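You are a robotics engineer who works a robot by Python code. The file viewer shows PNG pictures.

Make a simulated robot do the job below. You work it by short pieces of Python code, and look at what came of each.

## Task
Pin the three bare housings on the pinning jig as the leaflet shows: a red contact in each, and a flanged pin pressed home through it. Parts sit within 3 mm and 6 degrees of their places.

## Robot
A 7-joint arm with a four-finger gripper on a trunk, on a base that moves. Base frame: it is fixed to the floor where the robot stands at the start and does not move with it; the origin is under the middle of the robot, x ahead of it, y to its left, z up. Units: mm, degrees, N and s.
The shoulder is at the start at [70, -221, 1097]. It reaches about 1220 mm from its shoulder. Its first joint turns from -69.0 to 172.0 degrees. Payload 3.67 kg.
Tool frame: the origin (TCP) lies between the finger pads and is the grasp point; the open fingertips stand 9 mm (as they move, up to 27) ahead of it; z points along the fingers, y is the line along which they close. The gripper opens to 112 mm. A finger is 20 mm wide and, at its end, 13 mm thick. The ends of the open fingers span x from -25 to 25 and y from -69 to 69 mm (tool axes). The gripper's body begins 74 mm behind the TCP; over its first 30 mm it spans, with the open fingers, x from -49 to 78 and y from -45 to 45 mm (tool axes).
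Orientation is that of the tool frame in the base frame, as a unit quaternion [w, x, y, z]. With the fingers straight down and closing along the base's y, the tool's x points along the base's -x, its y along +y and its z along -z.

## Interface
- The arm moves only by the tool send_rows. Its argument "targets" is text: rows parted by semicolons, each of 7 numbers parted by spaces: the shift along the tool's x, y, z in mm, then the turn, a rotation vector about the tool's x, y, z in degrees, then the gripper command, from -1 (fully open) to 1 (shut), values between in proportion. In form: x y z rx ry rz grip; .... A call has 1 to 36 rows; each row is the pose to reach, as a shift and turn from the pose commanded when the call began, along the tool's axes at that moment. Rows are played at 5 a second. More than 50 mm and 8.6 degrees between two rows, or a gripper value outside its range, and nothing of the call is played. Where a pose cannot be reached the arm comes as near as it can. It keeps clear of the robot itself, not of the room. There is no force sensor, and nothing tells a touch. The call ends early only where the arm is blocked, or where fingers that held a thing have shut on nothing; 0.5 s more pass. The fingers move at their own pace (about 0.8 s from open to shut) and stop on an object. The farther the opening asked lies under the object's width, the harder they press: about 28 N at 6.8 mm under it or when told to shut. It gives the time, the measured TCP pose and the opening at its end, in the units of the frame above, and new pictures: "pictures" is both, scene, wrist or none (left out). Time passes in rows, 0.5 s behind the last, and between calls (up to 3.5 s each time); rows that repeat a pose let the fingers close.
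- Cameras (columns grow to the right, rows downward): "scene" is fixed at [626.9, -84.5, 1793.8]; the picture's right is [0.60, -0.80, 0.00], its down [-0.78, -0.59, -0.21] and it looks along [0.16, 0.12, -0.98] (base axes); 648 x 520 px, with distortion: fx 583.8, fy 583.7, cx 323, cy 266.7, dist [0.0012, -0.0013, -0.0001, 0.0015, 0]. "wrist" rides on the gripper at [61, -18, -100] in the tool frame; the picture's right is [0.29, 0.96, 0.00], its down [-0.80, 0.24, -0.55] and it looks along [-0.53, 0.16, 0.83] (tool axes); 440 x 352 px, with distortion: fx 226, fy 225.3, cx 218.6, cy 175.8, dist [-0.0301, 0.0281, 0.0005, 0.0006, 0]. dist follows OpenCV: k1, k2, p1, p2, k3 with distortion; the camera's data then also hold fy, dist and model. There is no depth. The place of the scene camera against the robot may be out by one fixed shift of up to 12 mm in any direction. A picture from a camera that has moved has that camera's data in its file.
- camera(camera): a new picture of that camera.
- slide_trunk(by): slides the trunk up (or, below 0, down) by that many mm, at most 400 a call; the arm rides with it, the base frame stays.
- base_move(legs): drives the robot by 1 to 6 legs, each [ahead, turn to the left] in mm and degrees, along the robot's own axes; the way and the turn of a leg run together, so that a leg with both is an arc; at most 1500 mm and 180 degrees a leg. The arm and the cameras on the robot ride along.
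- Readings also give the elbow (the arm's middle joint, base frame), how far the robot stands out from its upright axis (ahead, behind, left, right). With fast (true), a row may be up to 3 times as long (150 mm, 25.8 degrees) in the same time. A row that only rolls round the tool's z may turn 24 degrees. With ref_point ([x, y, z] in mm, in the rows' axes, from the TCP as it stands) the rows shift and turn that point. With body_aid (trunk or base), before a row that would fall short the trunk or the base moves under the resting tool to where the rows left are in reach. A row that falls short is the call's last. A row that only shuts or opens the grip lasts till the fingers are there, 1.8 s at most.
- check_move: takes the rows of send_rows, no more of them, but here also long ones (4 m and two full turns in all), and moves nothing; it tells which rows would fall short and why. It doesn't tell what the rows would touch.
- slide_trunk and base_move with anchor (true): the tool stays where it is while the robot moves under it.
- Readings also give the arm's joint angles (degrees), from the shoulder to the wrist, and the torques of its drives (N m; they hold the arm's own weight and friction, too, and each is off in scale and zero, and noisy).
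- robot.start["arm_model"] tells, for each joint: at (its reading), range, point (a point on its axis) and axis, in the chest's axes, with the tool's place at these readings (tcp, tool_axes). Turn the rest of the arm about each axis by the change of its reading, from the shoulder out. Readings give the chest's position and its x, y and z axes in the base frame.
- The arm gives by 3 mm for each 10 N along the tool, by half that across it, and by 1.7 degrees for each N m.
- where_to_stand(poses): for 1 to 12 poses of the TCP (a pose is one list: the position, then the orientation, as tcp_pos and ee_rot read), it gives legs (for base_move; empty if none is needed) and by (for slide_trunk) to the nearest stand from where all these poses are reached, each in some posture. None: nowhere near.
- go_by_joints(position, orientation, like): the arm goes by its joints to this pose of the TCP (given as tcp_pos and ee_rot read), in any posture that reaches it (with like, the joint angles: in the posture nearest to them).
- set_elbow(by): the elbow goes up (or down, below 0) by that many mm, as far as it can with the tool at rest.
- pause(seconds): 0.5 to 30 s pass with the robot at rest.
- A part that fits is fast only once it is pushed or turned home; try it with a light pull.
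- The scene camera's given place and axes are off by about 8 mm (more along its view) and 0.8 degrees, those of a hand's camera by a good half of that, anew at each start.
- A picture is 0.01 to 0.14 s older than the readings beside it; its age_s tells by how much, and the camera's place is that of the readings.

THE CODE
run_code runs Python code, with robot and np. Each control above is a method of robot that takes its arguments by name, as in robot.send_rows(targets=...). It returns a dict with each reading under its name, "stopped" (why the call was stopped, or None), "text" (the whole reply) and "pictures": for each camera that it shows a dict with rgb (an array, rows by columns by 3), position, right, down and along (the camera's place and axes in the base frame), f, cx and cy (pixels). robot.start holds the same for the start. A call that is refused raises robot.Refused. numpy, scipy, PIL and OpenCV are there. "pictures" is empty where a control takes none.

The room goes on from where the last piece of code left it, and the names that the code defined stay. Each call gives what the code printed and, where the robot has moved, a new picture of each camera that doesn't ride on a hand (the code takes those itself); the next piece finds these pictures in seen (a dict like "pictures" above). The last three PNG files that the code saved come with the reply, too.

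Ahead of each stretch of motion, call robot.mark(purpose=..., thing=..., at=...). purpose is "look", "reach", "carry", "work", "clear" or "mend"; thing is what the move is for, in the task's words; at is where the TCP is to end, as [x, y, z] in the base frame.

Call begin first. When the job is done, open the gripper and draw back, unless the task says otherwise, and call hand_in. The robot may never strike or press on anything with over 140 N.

Request:
begin()

```text
The code runs in /workdir/runs/start0.
clock: 0.0
tcp_pos: [481.3, 241.3, 1063.5]
ee_rot: [0.001, -0.001, 1.0, 0.0]
grip_width: 111.9
joint angles: [119.8, 5.4, 85.3, 108.1, 118.0, 79.8, -80.9]
joint torques: [34.34, 11.54, 12.63, -10.92, -0.14, -0.38, -0.11]
elbow: [523.8, -232.7, 1354.7]
trunk travel left (down, up): [-545.0, 295.0]
robot x, y, heading: [0.5, 1.6, -0.2]
stands out: [610.0, 280.0, 319.0, 308.0]
chest position: [1.2, 0.1, 1096.5]
chest axes: [[1.0, 0.0, -0.0002], [0.0, 1.0, 0.0001], [0.0002, -0.0001, 1.0]]
at 0 s; pictures: scene
```

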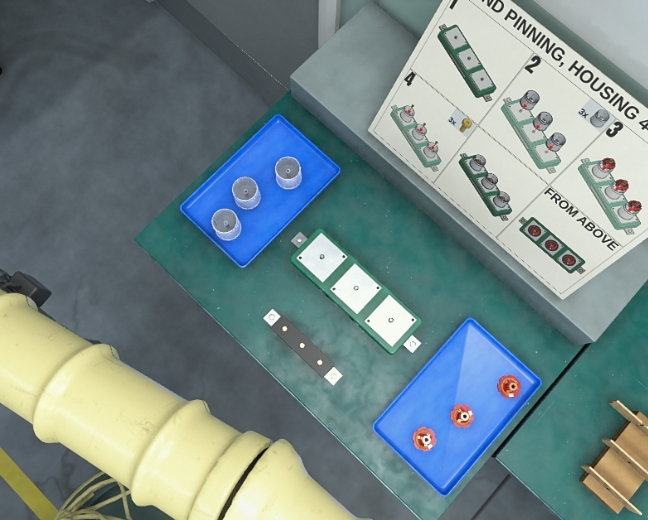

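```python
import cv2, json
from PIL import Image
s=robot.start
print({k:v for k,v in s.items() if k not in('pictures',)})
for k,p in s['pictures'].items():
    print(k,{a:b for a,b in p.items() if a!='rgb'})
sc=s['pictures']['scene']
def crop(p,x0,y0,x1,y1,k,name):
    im=p['rgb'] if isinstance(p,dict) else p
    c=cv2.resize(np.ascontiguousarray(im[y0:y1,x0:x1]),None,fx=k,fy=k,interpolation=cv2.INTER_CUBIC)
    Image.fromarray(c).save(name)
crop(sc,360,0,648,300,4,'leaf.png')
crop(sc,170,100,450,400,4,'a.png')
w=robot.camera(camera='wrist')
print(w['text'])
crop(w['pictures']['wrist'],0,0,440,352,2,'w.png')
```

```text
{'stopped': None, 'text': 'clock: 0.0\ntcp_pos: [481.3, 241.3, 1063.5]\nee_rot: [0.001, -0.001, 1.0, 0.0]\ngrip_width: 111.9\njoint angles: [119.8, 5.4, 85.3, 108.1, 118.0, 79.8, -80.9]\njoint torques: [34.34, 11.54, 12.63, -10.92, -0.14, -0.38, -0.11]\nelbow: [523.8, -232.7, 1354.7]\ntrunk travel left (down, up): [-545.0, 295.0]\nrobot x, y, heading: [0.5, 1.6, -0.2]\nstands out: [610.0, 280.0, 319.0, 308.0]\nchest position: [1.2, 0.1, 1096.5]\nchest axes: [[1.0, 0.0, -0.0002], [0.0, 1.0, 0.0001], [0.0002, -0.0001, 1.0]]', 'clock': 0.0, 'tcp_pos': [481.3, 241.3, 1063.5], 'ee_rot': [0.001, -0.001, 1.0, 0.0], 'grip_width': 111.9, 'joint angles': [119.8, 5.4, 85.3, 108.1, 118.0, 79.8, -80.9], 'joint torques': [34.34, 11.54, 12.63, -10.92, -0.14, -0.38, -0.11], 'elbow': [523.8, -232.7, 1354.7], 'trunk travel left (down, up)': [-545.0, 295.0], 'robot x, y, heading': [0.5, 1.6, -0.2], 'stands out': [610.0, 280.0, 319.0, 308.0], 'chest position': [1.2, 0.1, 1096.5], 'chest axes': [[1.0, 0.0, -0.0002], [0.0, 1.0, 0.0001], [0.0002, -0.0001, 1.0]], 'arm_model': {'at': [119.77, 5.36, 85.34, 108.14, 117.98, 79.81, -80.95], 'range': [[-66.0, 170.0], [-23.0, 147.0],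 [-147.0, 147.0], [2.0, 144.0], [-164.0, 164.0], [-115.0, 115.0], [-172.0, 172.0]], 'point': [[69.8, -136.0, 0.1], [69.8, -221.3, 0.1], [204.6, -235.9, 77.3], [523.6, -233.6, 256.4], [531.3, -76.3, 246.1], [481.1, 241.0, 188.3], [481.1, 241.0, 133.3]], 'axis': [[0.0, -1.0, 0.0001], [0.4967, -0.0001, -0.8679], [0.8641, -0.0934, 0.4946], [-0.4885, 0.0809, 0.8688], [-0.1539, 0.9721, -0.1771], [-0.9877, -0.1565, -0.0007], [0.0007, 0.0, -1.0]], 'slides': [False, False, False, False, False, False, False], 'tcp': [481.3, 241.0, -33.2], 'tool_axes': [[-1.0, 0.0008, -0.0007], [0.0008, 1.0, 0.0], [0.0007, 0.0, -1.0]]}}
scene {'position': array([ 626.9,  -84.5, 1793.8]), 'right': array([ 0.6028, -0.7979,  0.    ]), 'down': array([-0.7808, -0.5899, -0.206 ]), 'along': array([ 0.1643,  0.1242, -0.9786]), 'f': 583.8, 'cx': 323.0, 'cy': 266.7, 'fy': 583.7, 'dist': array([ 0.0012, -0.0013, -0.0001,  0.0015,  0.    ]), 'model': 'radial', 'age_s': 0.03}
wrist {'position': array([ 420.5,  223.4, 1163.1]), 'right': array([-2.873e-01,  9.578e-01,  6.000e-04]), 'down': array([0.7975, 0.2389, 0.554 ]), 'along': array([ 0.5305,  0.1597, -0.8325]), 'f': 226.0, 'cx': 218.6, 'cy': 175.8, 'fy': 225.3, 'dist': array([-0.0301,  0.0281,  0.0005,  0.0006,  0.    ]), 'model': 'radial', 'age_s': 0.033}
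taken
at 0 s; pictures: leaf.png, a.png, w.png
```

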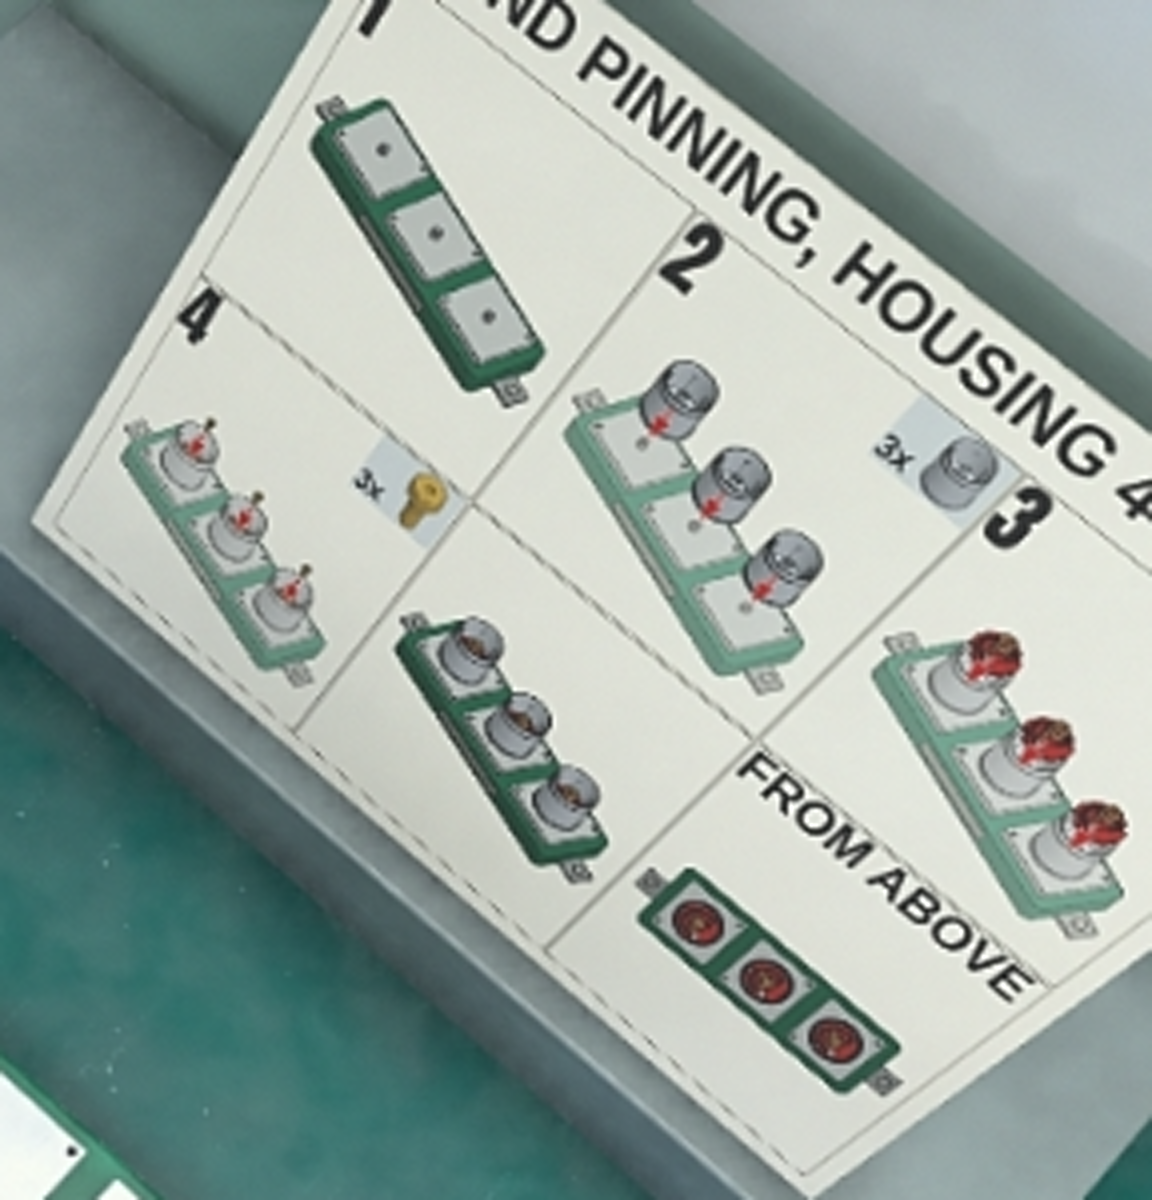

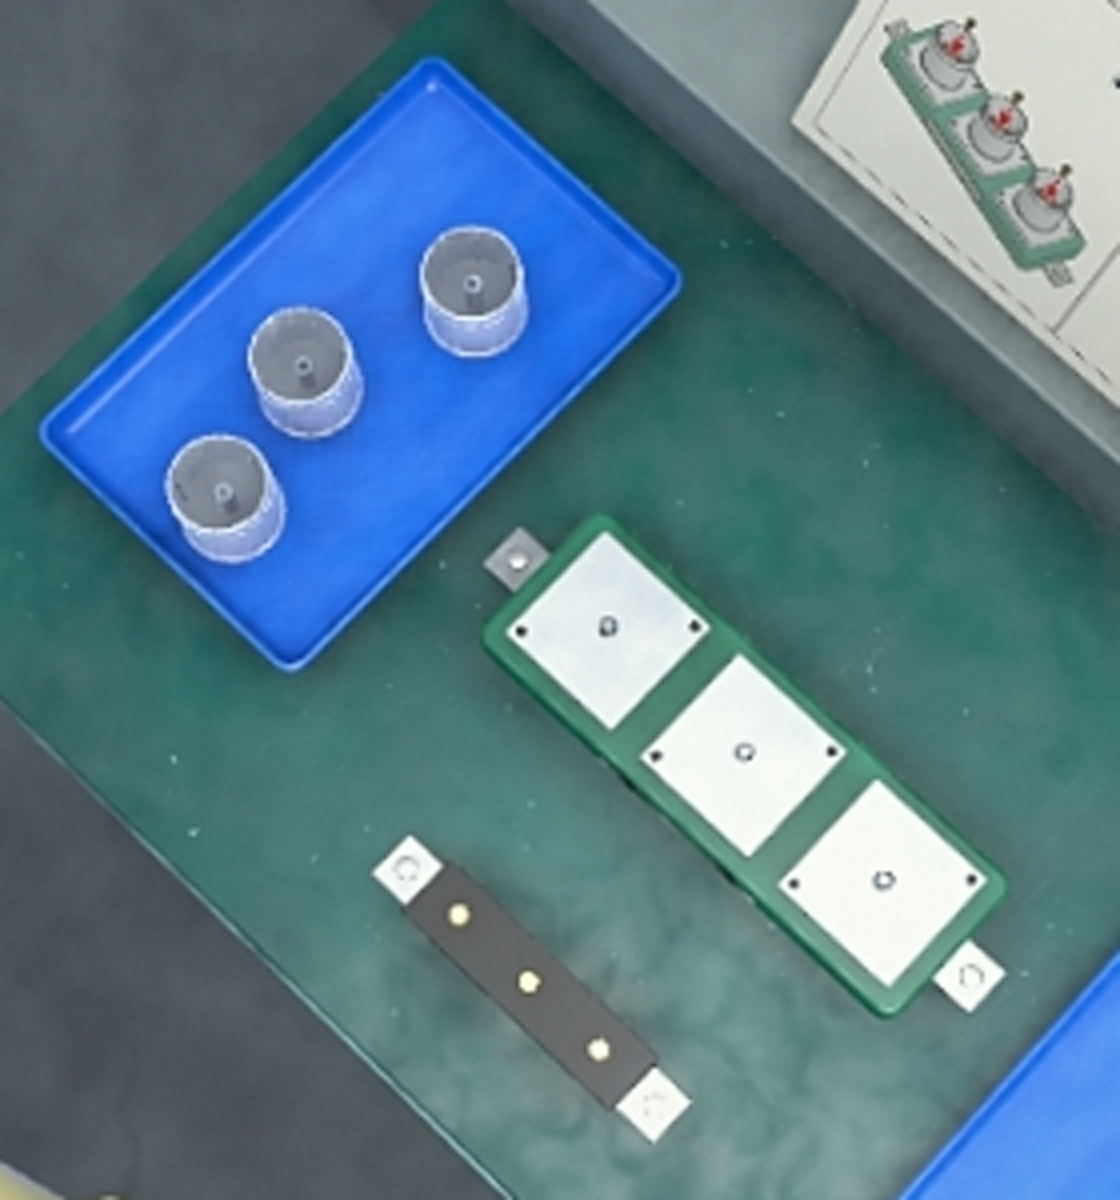

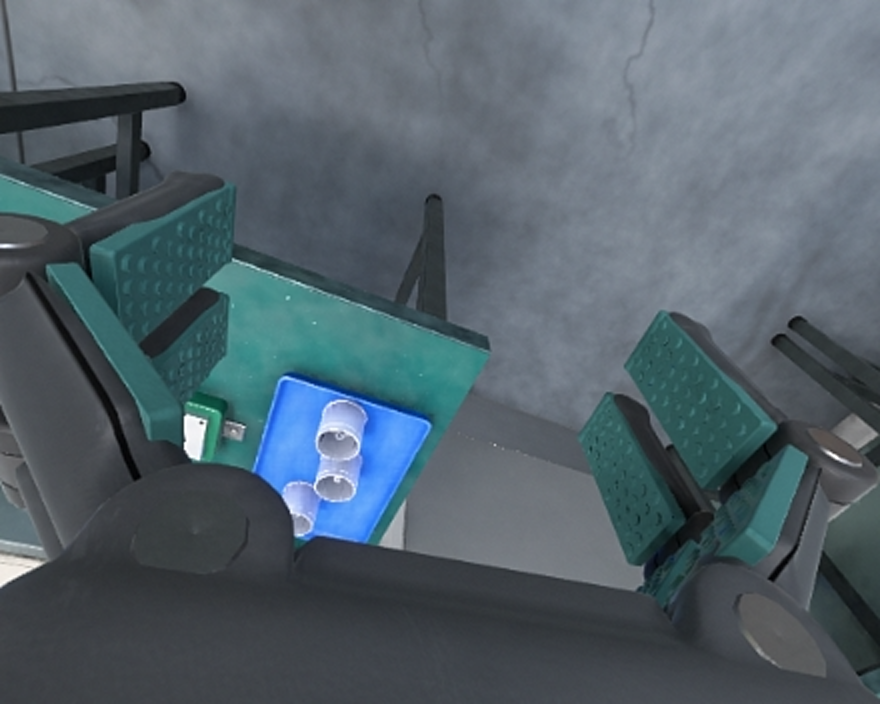

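```python
def avg(cam,n=8):
    ps=[robot.camera(camera=cam)['pictures'][cam] for i in range(n)]
    p=dict(ps[0]); p['f32']=np.mean([q['rgb'].astype(np.float32) for q in ps],0)
    p['rgb']=np.clip(p['f32']+.5,0,255).astype(np.uint8)
    p['sd']=np.std([q['rgb'].astype(np.float32) for q in ps],0).mean()
    return p
S0=avg('scene');W0=avg('wrist')
print(S0['sd'],W0['sd'])
crop(S0,400,360,540,470,8,'a.png')
crop(S0,200,145,315,255,9,'b.png')
crop(S0,510,140,648,290,8,'c.png')
print(robot.camera(camera='scene')['text'])
```

```text
0.69024986 2.846275
taken
at 0 s; pictures: a.png, b.png, c.png
```

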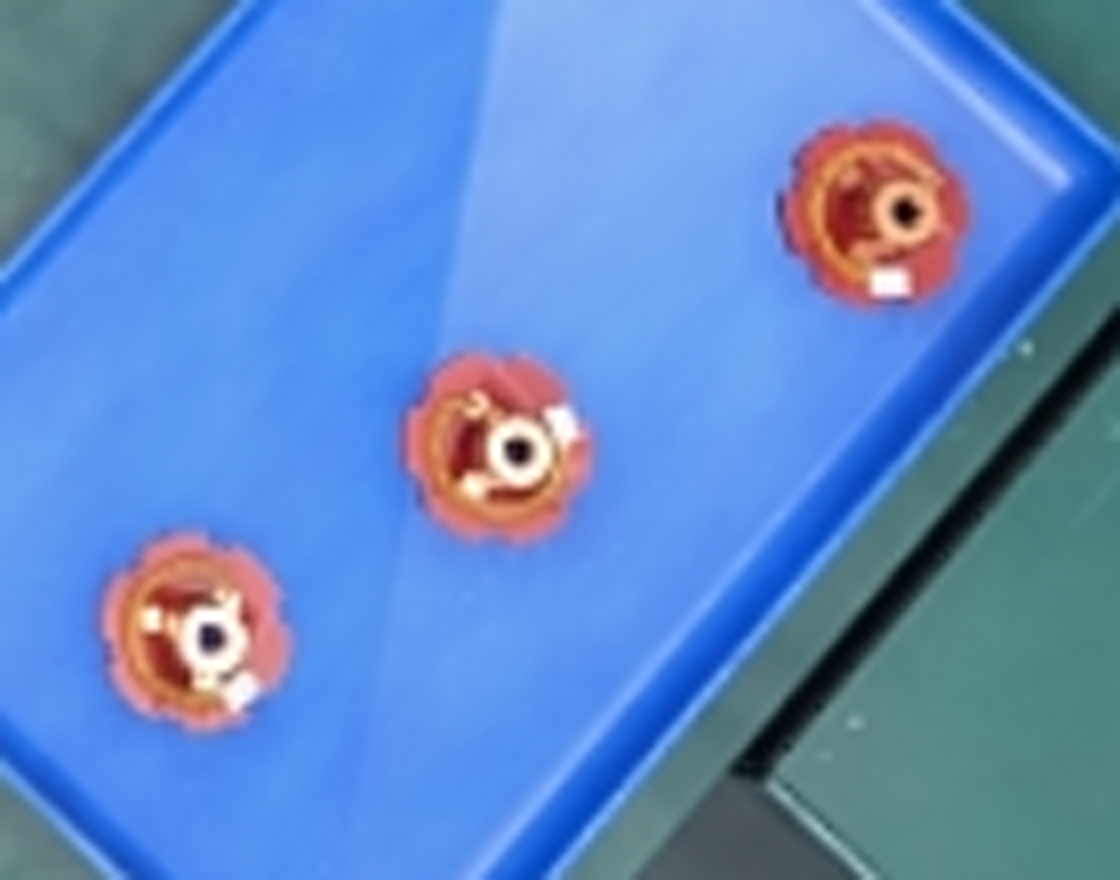

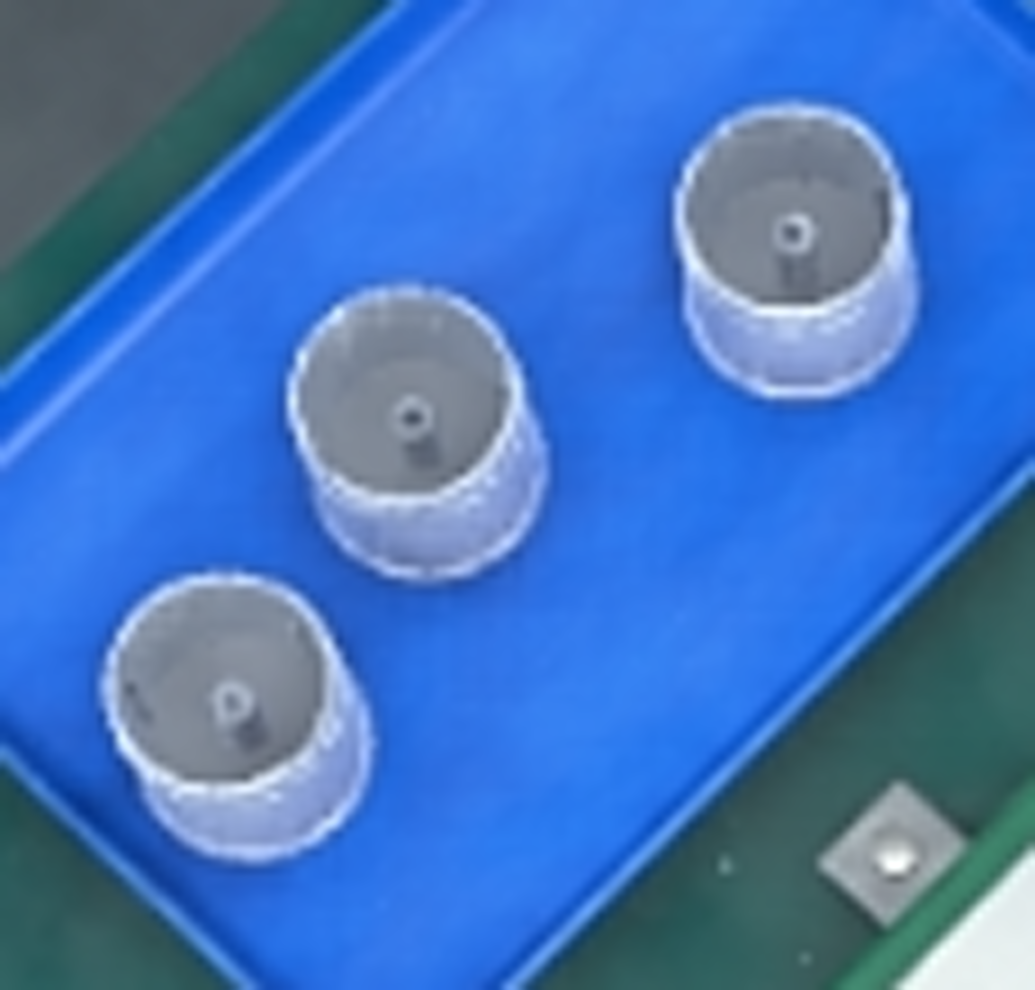

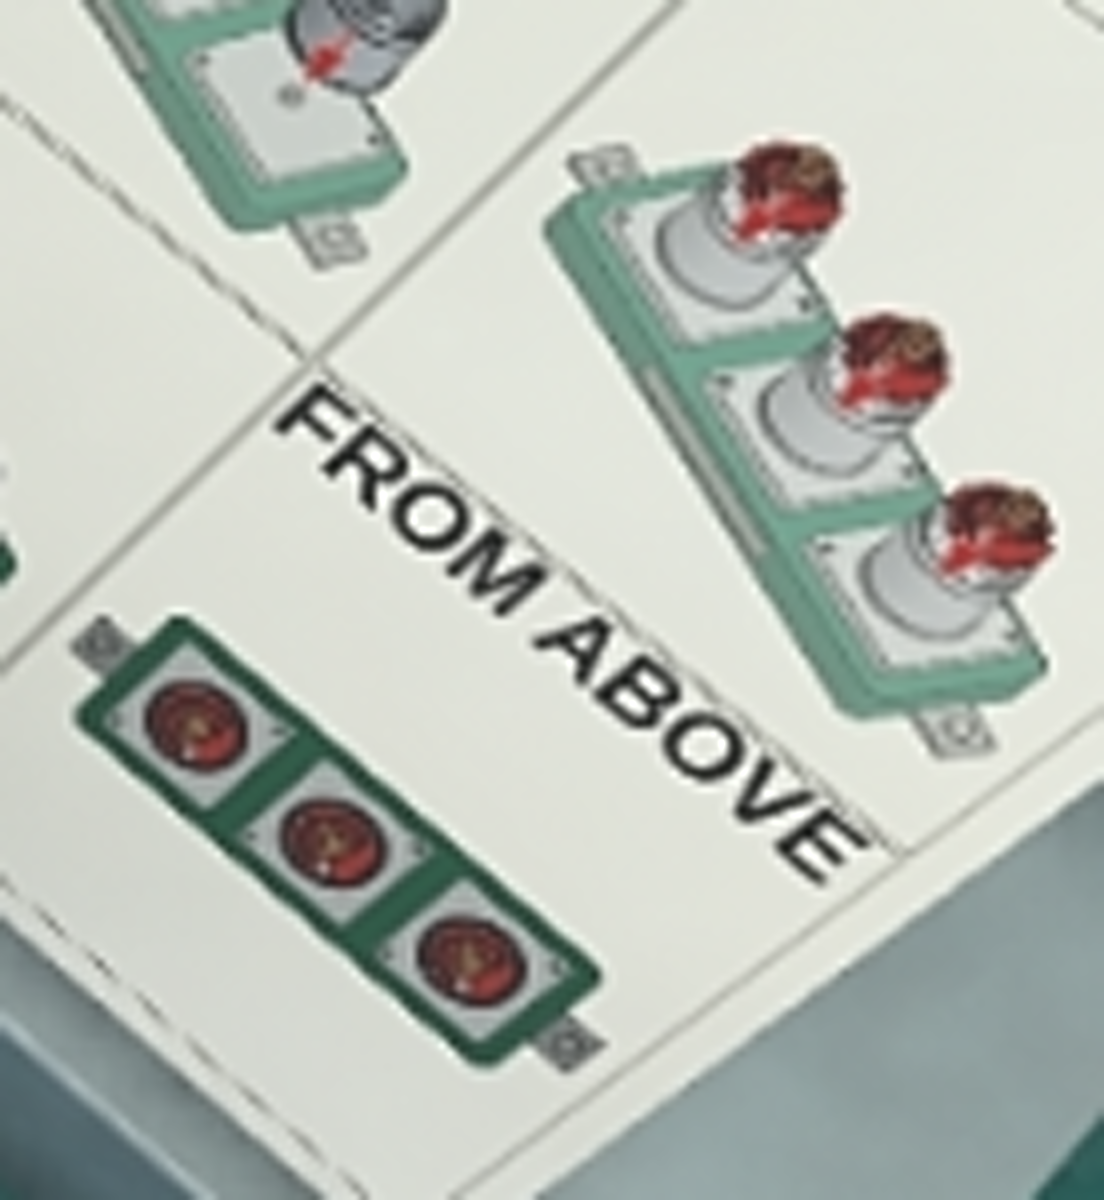

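```python
from scipy.spatial.transform import Rotation as Rot
from scipy.optimize import least_squares
np.set_printoptions(precision=2,suppress=True,linewidth=160)
def Kof(p): return np.array([[p['f'],0,p['cx']],[0,p['fy'],p['cy']],[0,0,1.]])
def Rof(p):
    R=np.array([p['right'],p['down'],p['along']],float); u,_,v=np.linalg.svd(R); return u@v
def ray(p,u,v):
    n=cv2.undistortPoints(np.array([[[u,v]]],float),Kof(p),np.array(p['dist'],float))[0,0]
    d=Rof(p).T@np.array([n[0],n[1],1.]); return d/np.linalg.norm(d)
def proj(p,X):
    X=np.atleast_2d(np.array(X,float)); Xc=(X-p['position'])@Rof(p).T
    x=Xc[:,0]/Xc[:,2]; y=Xc[:,1]/Xc[:,2]; k1,k2,p1,p2,k3=p['dist']; r2=x*x+y*y
    g=1+k1*r2+k2*r2*r2+k3*r2**3
    xd=x*g+2*p1*x*y+p2*(r2+2*x*x); yd=y*g+p1*(r2+2*y*y)+2*p2*x*y
    return np.stack([xd*p['f']+p['cx'],yd*p['fy']+p['cy']],1)
def onz(p,u,v,z):
    d=ray(p,u,v); return p['position']+d*(z-p['position'][2])/d[2]
def tri(obs):
    A=np.zeros((3,3));b=np.zeros(3)
    for p,u,v in obs:
        d=ray(p,u,v);M=np.eye(3)-np.outer(d,d);A+=M;b+=M@p['position']
    X=np.linalg.solve(A,b)
    return X,[ (proj(p,X)[0]-[u,v]).round(1) for p,u,v in obs]
def gcrop(p,x0,y0,x1,y1,k,name,step=10,pts=None,gain=1,lines=None):
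    im=p['rgb'] if isinstance(p,dict) else p
    c=cv2.resize(np.ascontiguousarray(im[y0:y1,x0:x1]),None,fx=k,fy=k,interpolation=cv2.INTER_CUBIC)
    if gain!=1: c=np.clip(255*(c/255.)**(1/gain),0,255).astype(np.uint8)
    f=lambda u,v:(int(round((u-x0+.5)*k-.5)),int(round((v-y0+.5)*k-.5)))
    for u in range((x0//step+1)*step,x1,step):
        a=f(u,y0);cv2.line(c,(a[0],0),(a[0],8),(255,255,0),1);cv2.putText(c,str(u),(a[0]-12,20),0,.4,(255,255,0),1)
    for v in range((y0//step+1)*step,y1,step):
        a=f(x0,v);cv2.line(c,(0,a[1]),(8,a[1]),(255,255,0),1);cv2.putText(c,str(v),(10,a[1]+4),0,.4,(255,255,0),1)
    if pts is not None:
        for u,v in pts:
            if np.isfinite(u) and abs(u)<5000 and abs(v)<5000: cv2.circle(c,f(u,v),1,(255,0,255),-1)
    if name: Image.fromarray(c).save(name)
    return c
gcrop(W0,80,160,260,290,6,'a.png')
gcrop(S0,250,215,430,395,6,'b.png')
gcrop(S0,490,75,620,185,9,'c.png')
```

```text
at 0 s; pictures: a.png, b.png, c.png
```

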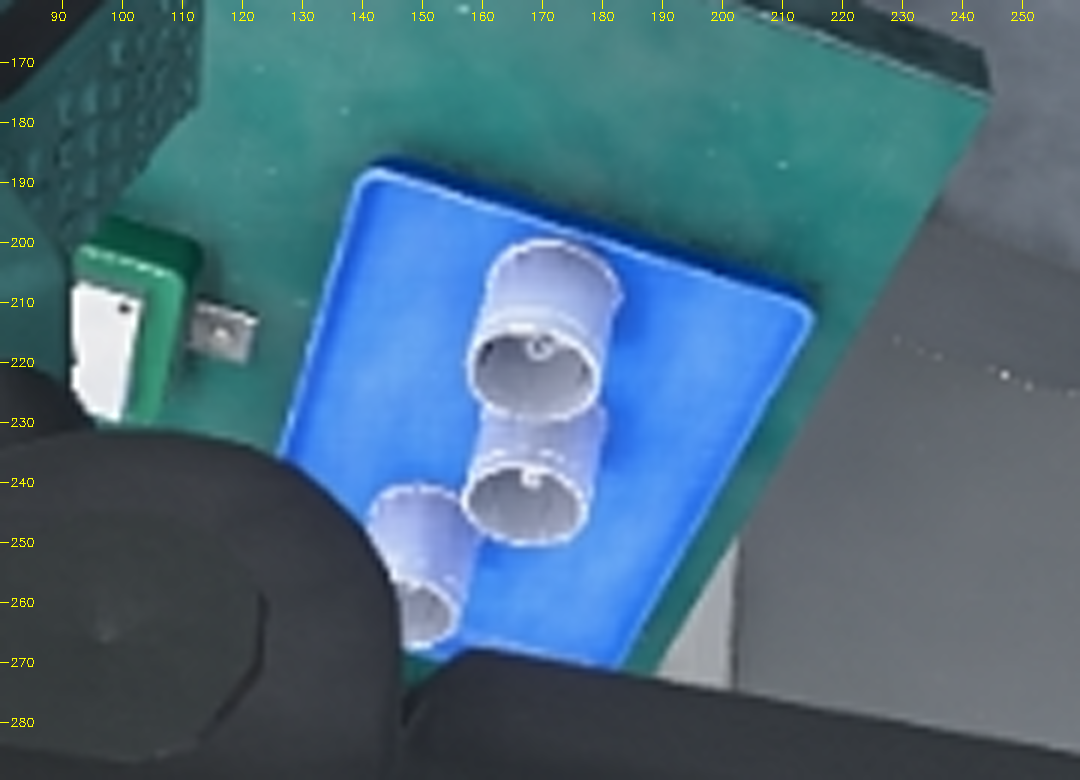

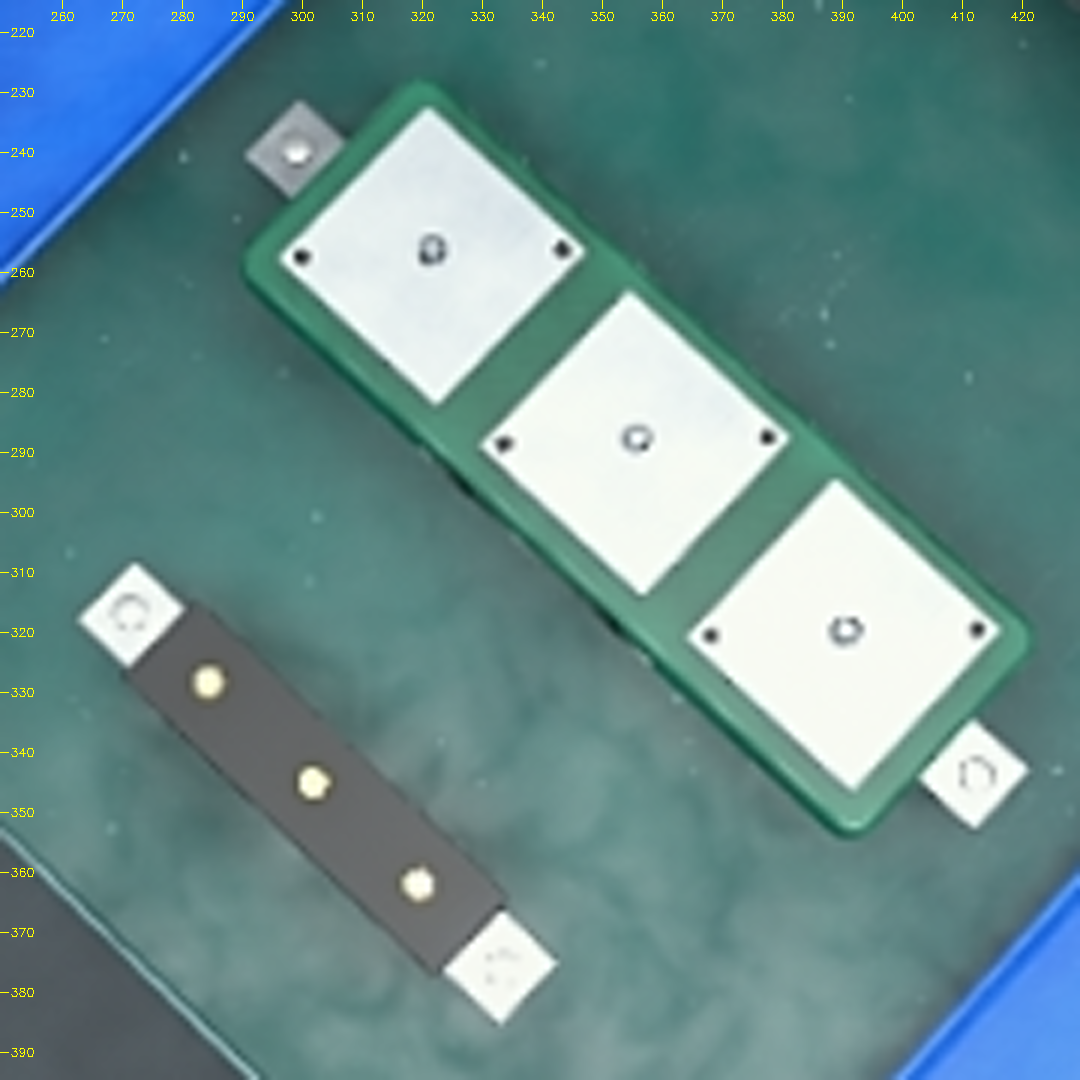

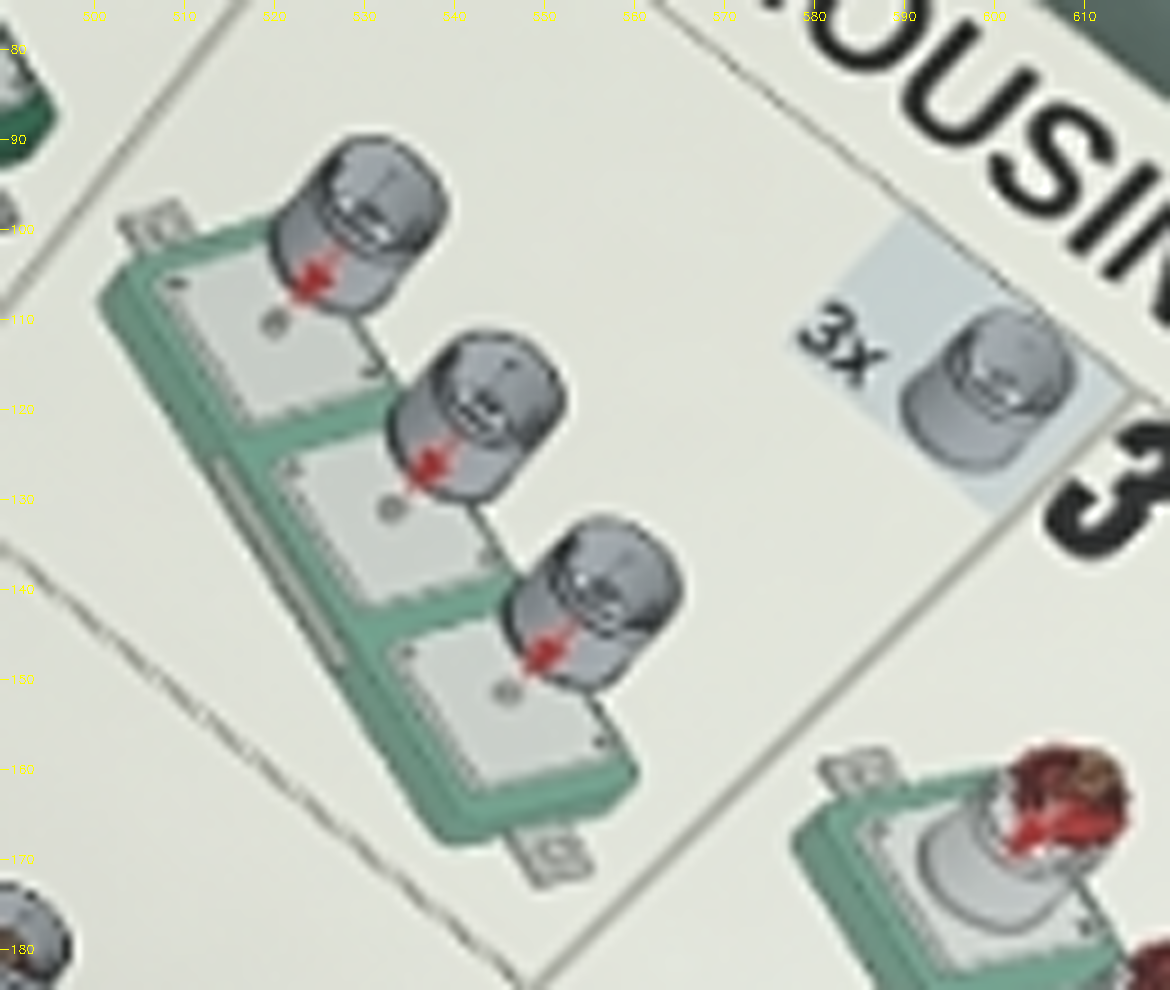

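```python
pairs={'tablecorner':((135,240),(244.3,175.8)),
'tabbolt':((299,239.8),(116.3,215)),
'screw':((299.8,257.3),(100.3,210.9)),
'platecorner':((296,257.3),(103.3,208.6)),
'h1post':((225.3,222.6),(169.5,217.3)),
'h2post':((245.3,190.9),(168,238.7)),
'h1rim':((224.1,220.1),(168.6,221.8)),
'h2rim':((244.7,188.4),(167.1,243.7)),
'traycornerL':((180,207.5),(215.3,212)),
'traycornerR':((242,267),(140.5,188)),
}
for k,(a,b) in pairs.items():
    print(k,*tri([(S0,*a),(W0,*b)]))
for z in(760,780):
  for k,uv in dict(j1=(321.6,256.3),j2=(355.8,287.7),j3=(390.5,319.7),p1=(284.3,328.3),p2=(301.7,345),p3=(319.3,362),c1=(426,439.3),c2=(464.2,416),c3=(512.7,386)).items(): print(k,onz(S0,*uv,z))
```

```text
tablecorner [633.19 335.52 805.4 ] [array([-1.3, -1.4]), array([-1.4, -0.9])]
tabbolt [807.78 106.49 804.92] [array([-0.8, -1.8]), array([-1.2, -1.1])]
screw [780.36  82.4  827.94] [array([-0.7, -2. ]), array([-1.4, -1.3])]
platecorner [776.51  87.4  824.5 ] [array([-0.6, -1.5]), array([-1., -1.])]
h1post [749.54 218.78 836.71] [array([-0.9, -1.4]), array([-1.1, -0.9])]
h2post [814.33 226.84 835.82] [array([-0.8, -1.1]), array([-0.8, -0.6])]
h1rim [750.15 219.34 848.44] [array([-0.9, -1.3]), array([-1. , -0.9])]
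h2rim [814.92 226.94 848.33] [array([-0.9, -1.3]), array([-1. , -0.8])]
traycornerL [724.96 305.13 819.79] [array([-1.3, -1.4]), array([-1.3, -0.9])]
traycornerR [708.46 152.28 817.45] [array([-0.7, -1.6]), array([-1.1, -1.1])]
j1 [814.38  60.36 760.  ]
j2 [805.25 -23.53 760.  ]
j3 [ 795.99 -106.84  760.  ]
p1 [670.23  34.19 760.  ]
p2 [665.49  -8.28 760.  ]
p3 [660.61 -50.84 760.  ]
c1 [ 666.45 -274.16  760.  ]
c2 [ 737.51 -304.31  760.  ]
c3 [ 829.93 -342.86  760.  ]
j1 [810.75  57.56 780.  ]
j2 [801.8  -24.71 780.  ]
j3 [ 792.71 -106.41  780.  ]
p1 [669.39  31.89 780.  ]
p2 [664.75  -9.76 780.  ]
p3 [659.95 -51.49 780.  ]
c1 [ 665.68 -270.49  780.  ]
c2 [ 735.37 -300.06  780.  ]
c3 [ 826.   -337.86  780.  ]
at 0 s; pictures: none, as the robot has not moved
```

```python
def top(p,xc,yc,z,hw,res,hh=None):
    hh=hh or hw
    ys=yc+hw-np.arange(int(2*hw/res))*res; xs=xc+hh-np.arange(int(2*hh/res))*res
    Y,X=np.meshgrid(ys,xs); uv=proj(p,np.stack([X.ravel(),Y.ravel(),np.full(X.size,z)],1)).astype(np.float32)
    return cv2.remap(p['rgb'],uv[:,0].reshape(X.shape),uv[:,1].reshape(X.shape),cv2.INTER_CUBIC)
Image.fromarray(top(S0,800,-30,805,420,.7,260)).save('a.png')
# leaflet grid corners (from 4x crop)
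f=lambda a,b:(360+(a+.5)/4-.5,(b+.5)/4-.5)
src=np.float32([f(203,272),f(1052,987),f(803,1173),f(57,525)])
dst=np.float32([(30,500),(1470,500),(1470,950),(30,950)])
H=cv2.getPerspectiveTransform(src,dst)
Image.fromarray(cv2.warpPerspective(S0['rgb'],H,(1500,1000),flags=cv2.INTER_LANCZOS4)).save('b.png')
H2=np.array([[3,0,-3*1000],[0,3,-3*640],[0,0,1]])@H
Image.fromarray(cv2.warpPerspective(S0['rgb'],H2,(1400,700),flags=cv2.INTER_LANCZOS4)).save('c.png')
```

```text
at 0 s; pictures: a.png, b.png, c.png
```

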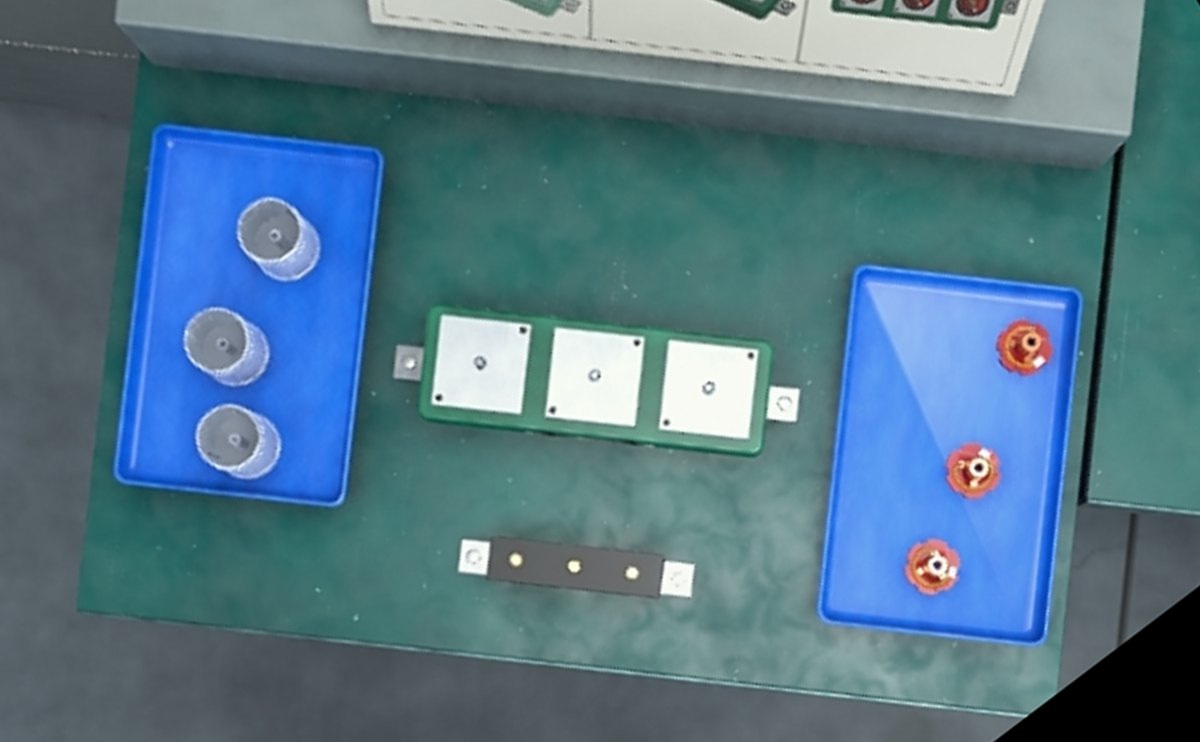

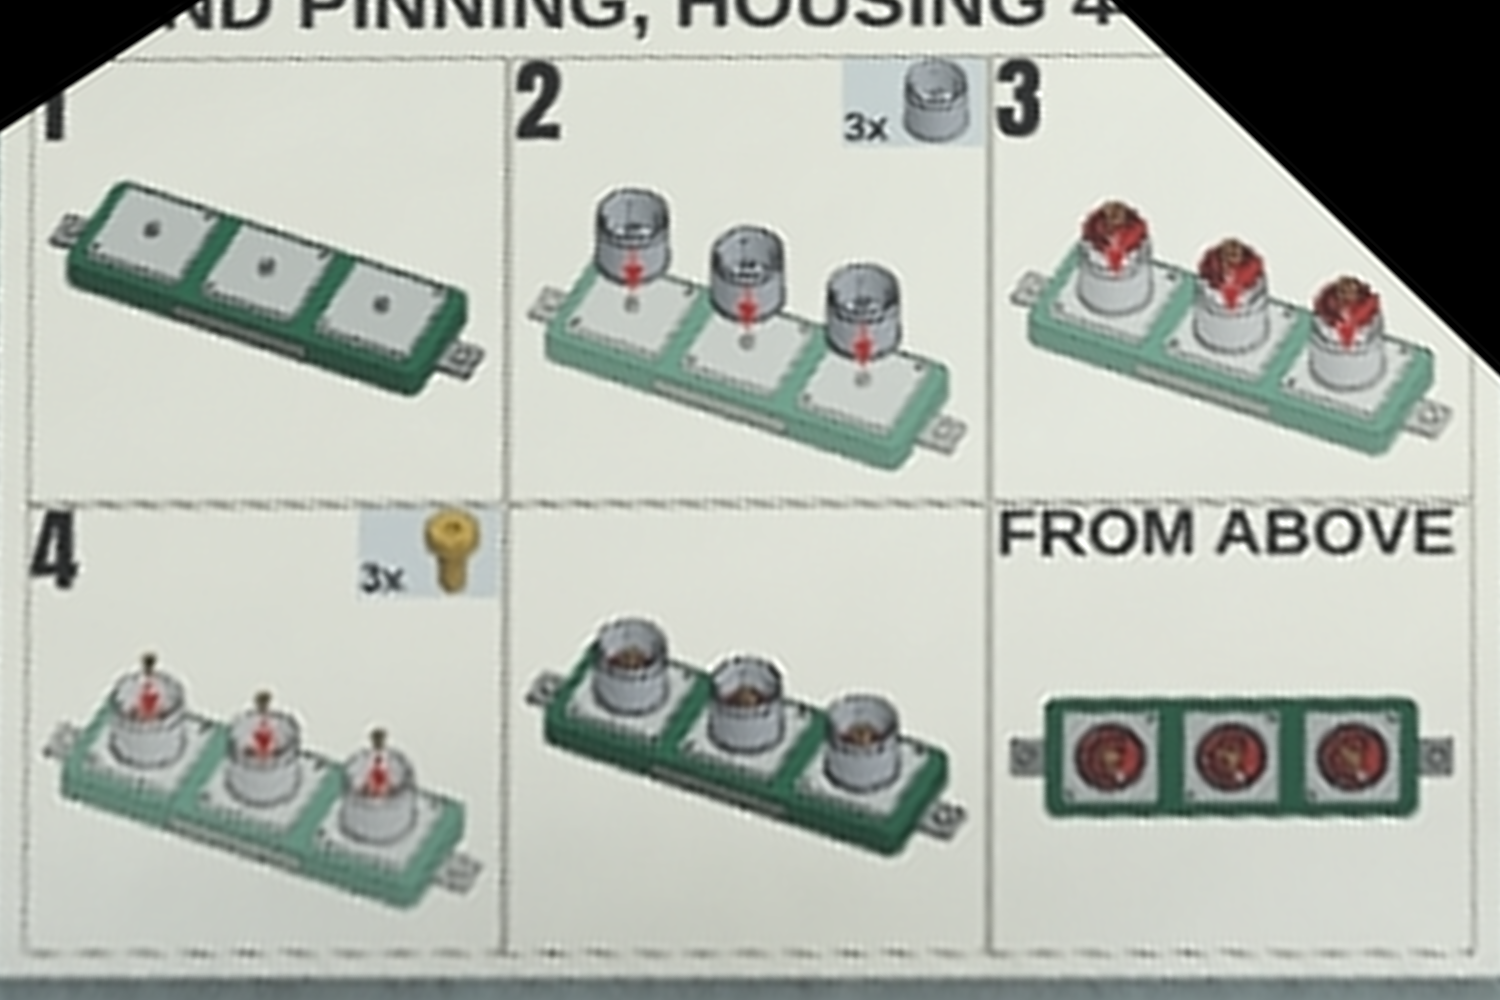

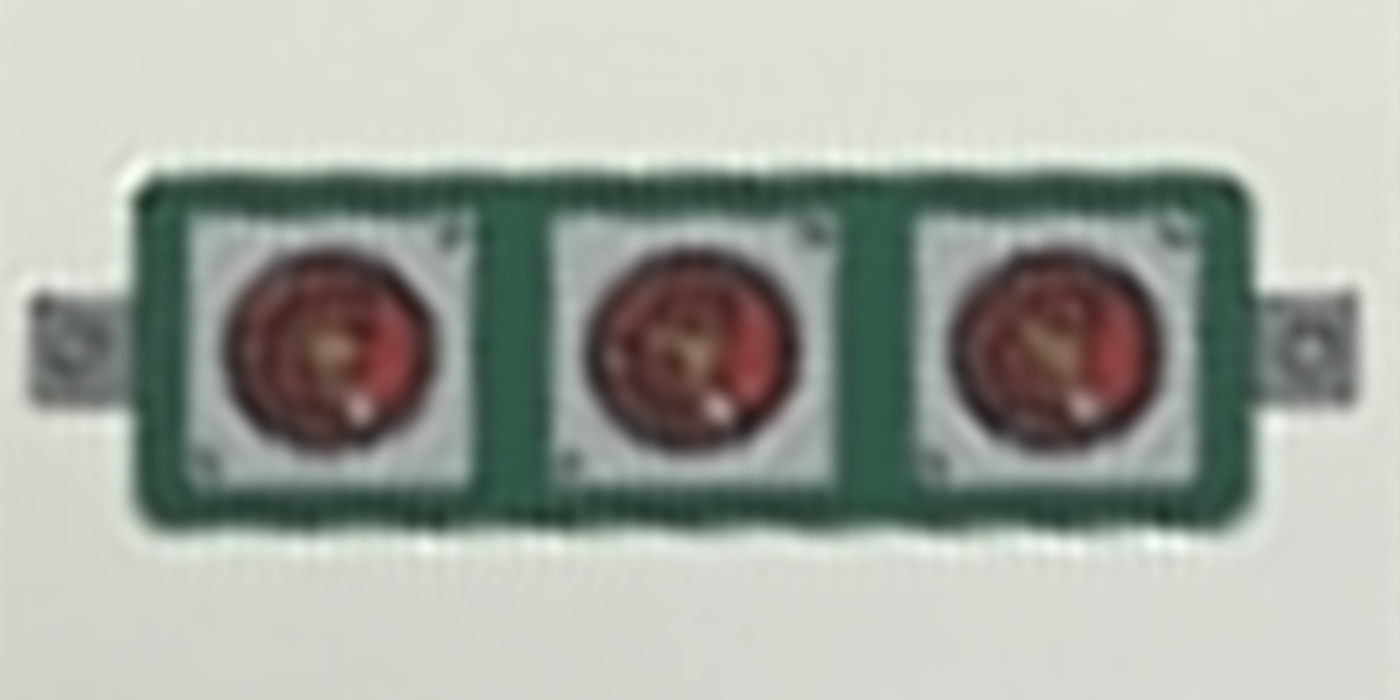

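```python
gcrop(W0,0,70,150,240,6,'a.png',gain=1.5)
gcrop(W0,275,140,440,320,6,'b.png',gain=1.5)
def Rq(q): return Rot.from_quat([q[1],q[2],q[3],q[0]]).as_matrix()
R0=Rq(s['ee_rot']);t0=np.array(s['tcp_pos'])
WT=dict(W0); WT['position']=R0.T@(W0['position']-t0)
for k in('right','down','along'): WT[k]=R0.T@W0[k]
print(WT['position'],Rof(WT).round(4).tolist())
def ony(p,u,v,y):
    d=ray(p,u,v); return p['position']+d*(y-p['position'][1])/d[1]
for uv in [(117,92),(117,127),(46,123),(113,147),(113,177)]: print('L',uv,ony(WT,*uv,-56))
for uv in [(332,156),(312,183),(388,212),(355,243),(305,196),(290,217),(342,259),(317,282)]: print('R',uv,ony(WT,*uv,56))
```

```text
[ 60.64 -17.78 -99.72] [[0.2854, 0.9584, -0.0012], [-0.7991, 0.2373, -0.5524], [-0.5292, 0.1586, 0.8336]]
L (117, 92) [ 23.05 -56.     9.35]
L (117, 127) [  4.06 -56.    11.86]
L (46, 123) [ 27.01 -56.   -41.75]
L (113, 147) [ -5.75 -56.     7.49]
L (113, 177) [-27.13 -56.     9.56]
R (332, 156) [23.27 56.    5.05]
R (312, 183) [ 3.53 56.    7.  ]
R (388, 212) [ 25.12  56.   -40.1 ]
R (355, 243) [  6.52  56.   -39.11]
R (305, 196) [-5.6  56.    5.85]
R (290, 217) [-24.74  56.     7.05]
R (342, 259) [ -3.21  56.   -39.85]
R (317, 282) [-22.98  56.   -38.75]
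at 0 s; pictures: a.png, b.png
```

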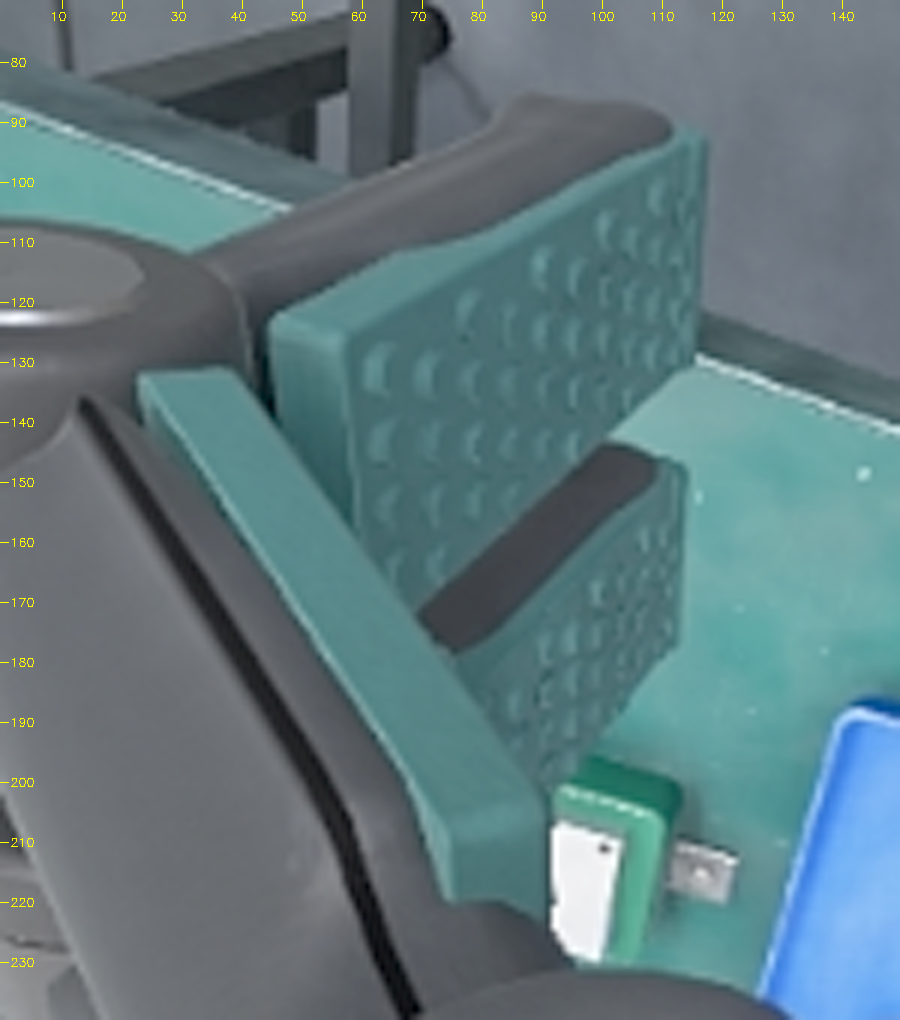

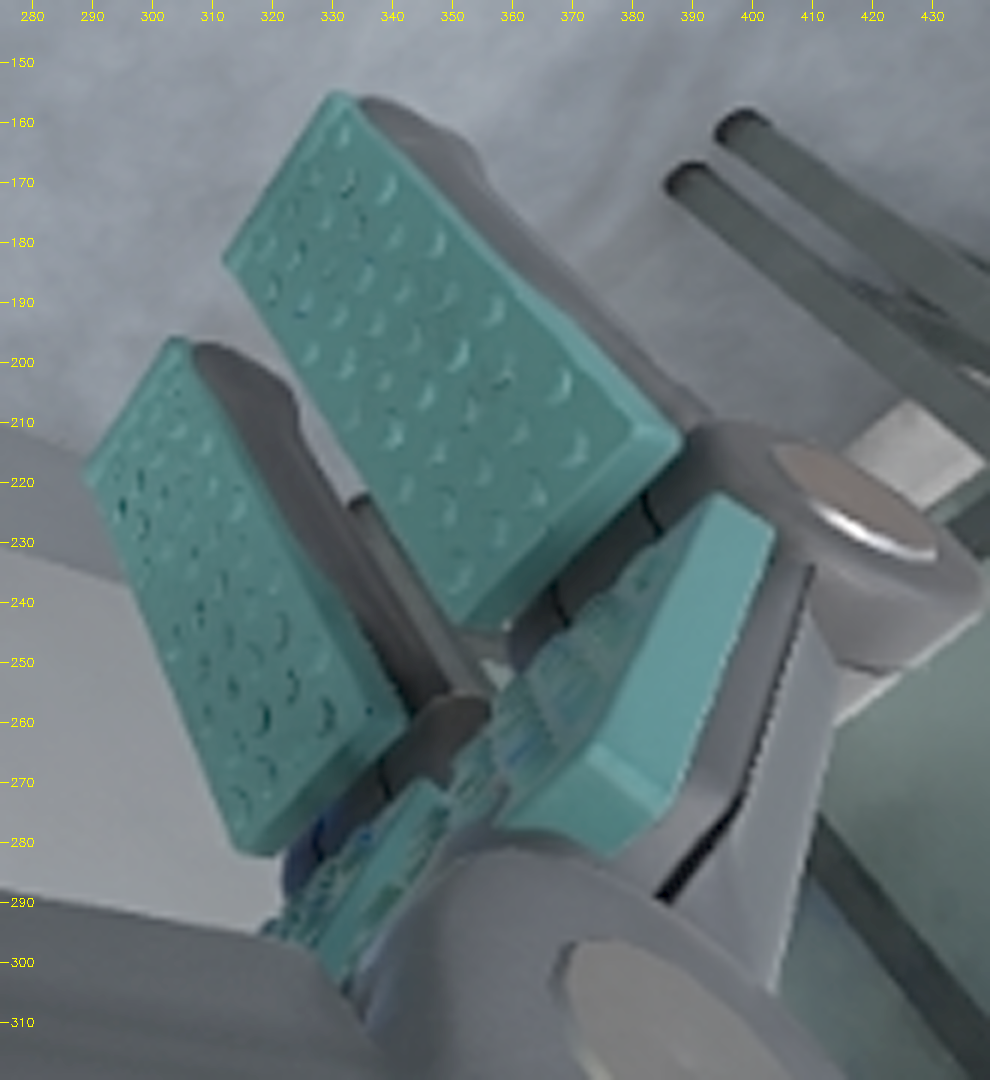

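```python
RD=np.diag([-1.,1,-1])
def Rz(a): return Rot.from_euler('z',a,degrees=True).as_matrix()
def Ry(a): return Rot.from_euler('y',a,degrees=True).as_matrix()
def Rx(a): return Rot.from_euler('x',a,degrees=True).as_matrix()
def ori(yaw=0,tilt=0): return Rz(yaw)@RD@Ry(tilt)
def qof(R):
    q=Rot.from_matrix(R).as_quat(); return [q[3],q[0],q[1],q[2]]
cmd={'p':t0.copy(),'R':R0.copy(),'w':112.}
last=dict(s); log=[]
def g_of(w): return float(np.clip(1-w/56.,-1,1))
def rows_text(poses):
    out=[]
    for p,R,w in poses:
        d=cmd['R'].T@(np.array(p)-cmd['p']); rv=Rot.from_matrix(cmd['R'].T@R).as_rotvec(degrees=True)
        out.append(' '.join('%.3f'%v for v in (*d,*rv))+' %.4f'%g_of(w))
    return '; '.join(out)
def plan(wps,vmax=40,wmax=7,acc=14,rnd=25,vend=None):
    # wps: (pos,R,width); flowing path with rounded corners, sampled at 5 rows/s
    P=[cmd['p']]+[np.array(w[0],float) for w in wps]; Rs=[cmd['R']]+[w[1] for w in wps]; Ws=[cmd['w']]+[w[2] for w in wps]
    L=[0]
    for i in range(1,len(P)):
        a=np.degrees(Rot.from_matrix(Rs[i-1].T@Rs[i]).magnitude())
        L.append(L[-1]+max(np.linalg.norm(P[i]-P[i-1]),a*vmax/wmax,1e-3))
    L=np.array(L);P=np.array(P)
    from scipy.spatial.transform import Slerp
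    sl=Slerp(L,Rot.from_matrix(np.array(Rs)))
    lin=lambda x:np.array([np.interp(x,L,P[:,k]) for k in range(3)])
    def pos(x):
        for i in range(1,len(L)-1):
            r=min(rnd,(L[i]-L[i-1])/2,(L[i+1]-L[i])/2)
            if abs(x-L[i])<r:
                t=(x-L[i]+r)/(2*r); return (1-t)**2*lin(L[i]-r)+2*t*(1-t)*P[i]+t*t*lin(L[i]+r)
        return lin(x)
    T=L[-1]; xs=np.linspace(0,T,2001); xm=(xs[1:]+xs[:-1])/2
    v=np.minimum(vmax,np.minimum(np.sqrt(2*acc*xm),np.sqrt(2*(vend or acc)*(T-xm))))
    t=np.r_[0,np.cumsum(np.diff(xs)/v)]; n=int(np.ceil(t[-1]))
    X=np.clip(np.interp(np.arange(1,n+1)*t[-1]/n,t,xs),0,T)
    return [(pos(x),sl(x).as_matrix(),float(np.interp(x,L,Ws))) for x in X]
def play(poses,quiet=False):
    global last
    for i in range(0,len(poses),36):
        ch=poses[i:i+36]
        r=robot.send_rows(targets=rows_text(ch)); last=r
        cmd['p'],cmd['R'],cmd['w']=np.array(ch[-1][0],float),ch[-1][1],ch[-1][2]
        log.append((dict(cmd),{k:v for k,v in r.items() if k!='pictures'}))
        if r['stopped']:
            print('STOPPED',r['text']); return r
    if not quiet: show()
    return r
def show():
    r=last
    print('t',r['clock'],'tcp',r['tcp_pos'],'err',np.array(r['tcp_pos'])-cmd['p'],'rot err',Rot.from_matrix(Rq(r['ee_rot'])@cmd['R'].T).as_rotvec(degrees=True),'w',r['grip_width'])
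    print('   q',r['joint angles'],'tq',r['joint torques'],'elbow',r['elbow'],'chest',r['chest position'])
def go(wps,**k): return play(plan(wps,**k))
def check(poses):
    if len(poses)>36: poses=[poses[int(i)] for i in np.linspace(0,len(poses)-1,36)]
    print(robot.check_move(targets=rows_text(poses))['text'])
V={}
def snap(name,n=8):
    p=avg('wrist',n); p['tcp']=np.array(last['tcp_pos']);p['R']=Rq(last['ee_rot']);p['cmd']=dict(cmd);p['w']=last['grip_width'];V[name]=p; return p
W0.update(tcp=t0,R=R0,cmd=dict(cmd),w=111.9);V['w0']=W0
ps=plan([([705,215,965],ori(0),112)])
check(ps+[([750,219,850],ori(0),80),([890,190,850],ori(0),80),([790,-105,870],ori(0),80),([820,-330,830],ori(0),80),([660,-265,830],ori(0),80)])
robot.mark(purpose='reach',thing='first housing',at=[750,219,845])
play(ps)
p=snap('w1');gcrop(p,0,0,440,352,3,'a.png',20)
```

```text
every row is in reach
t 2.4 tcp [704.1, 216.2, 965.4] err [-0.9  1.2  0.4] rot err [-0.    0.    0.11] w 111.9
   q [108.6, 6.0, 76.7, 87.2, 109.4, 80.2, -102.6] tq [45.62, 9.51, 13.37, -9.36, 0.0, -0.28, -0.31] elbow [568.7, -240.4, 1256.6] chest [1.2, 0.1, 1096.5]
at 2 s; pictures: scene, a.png
```

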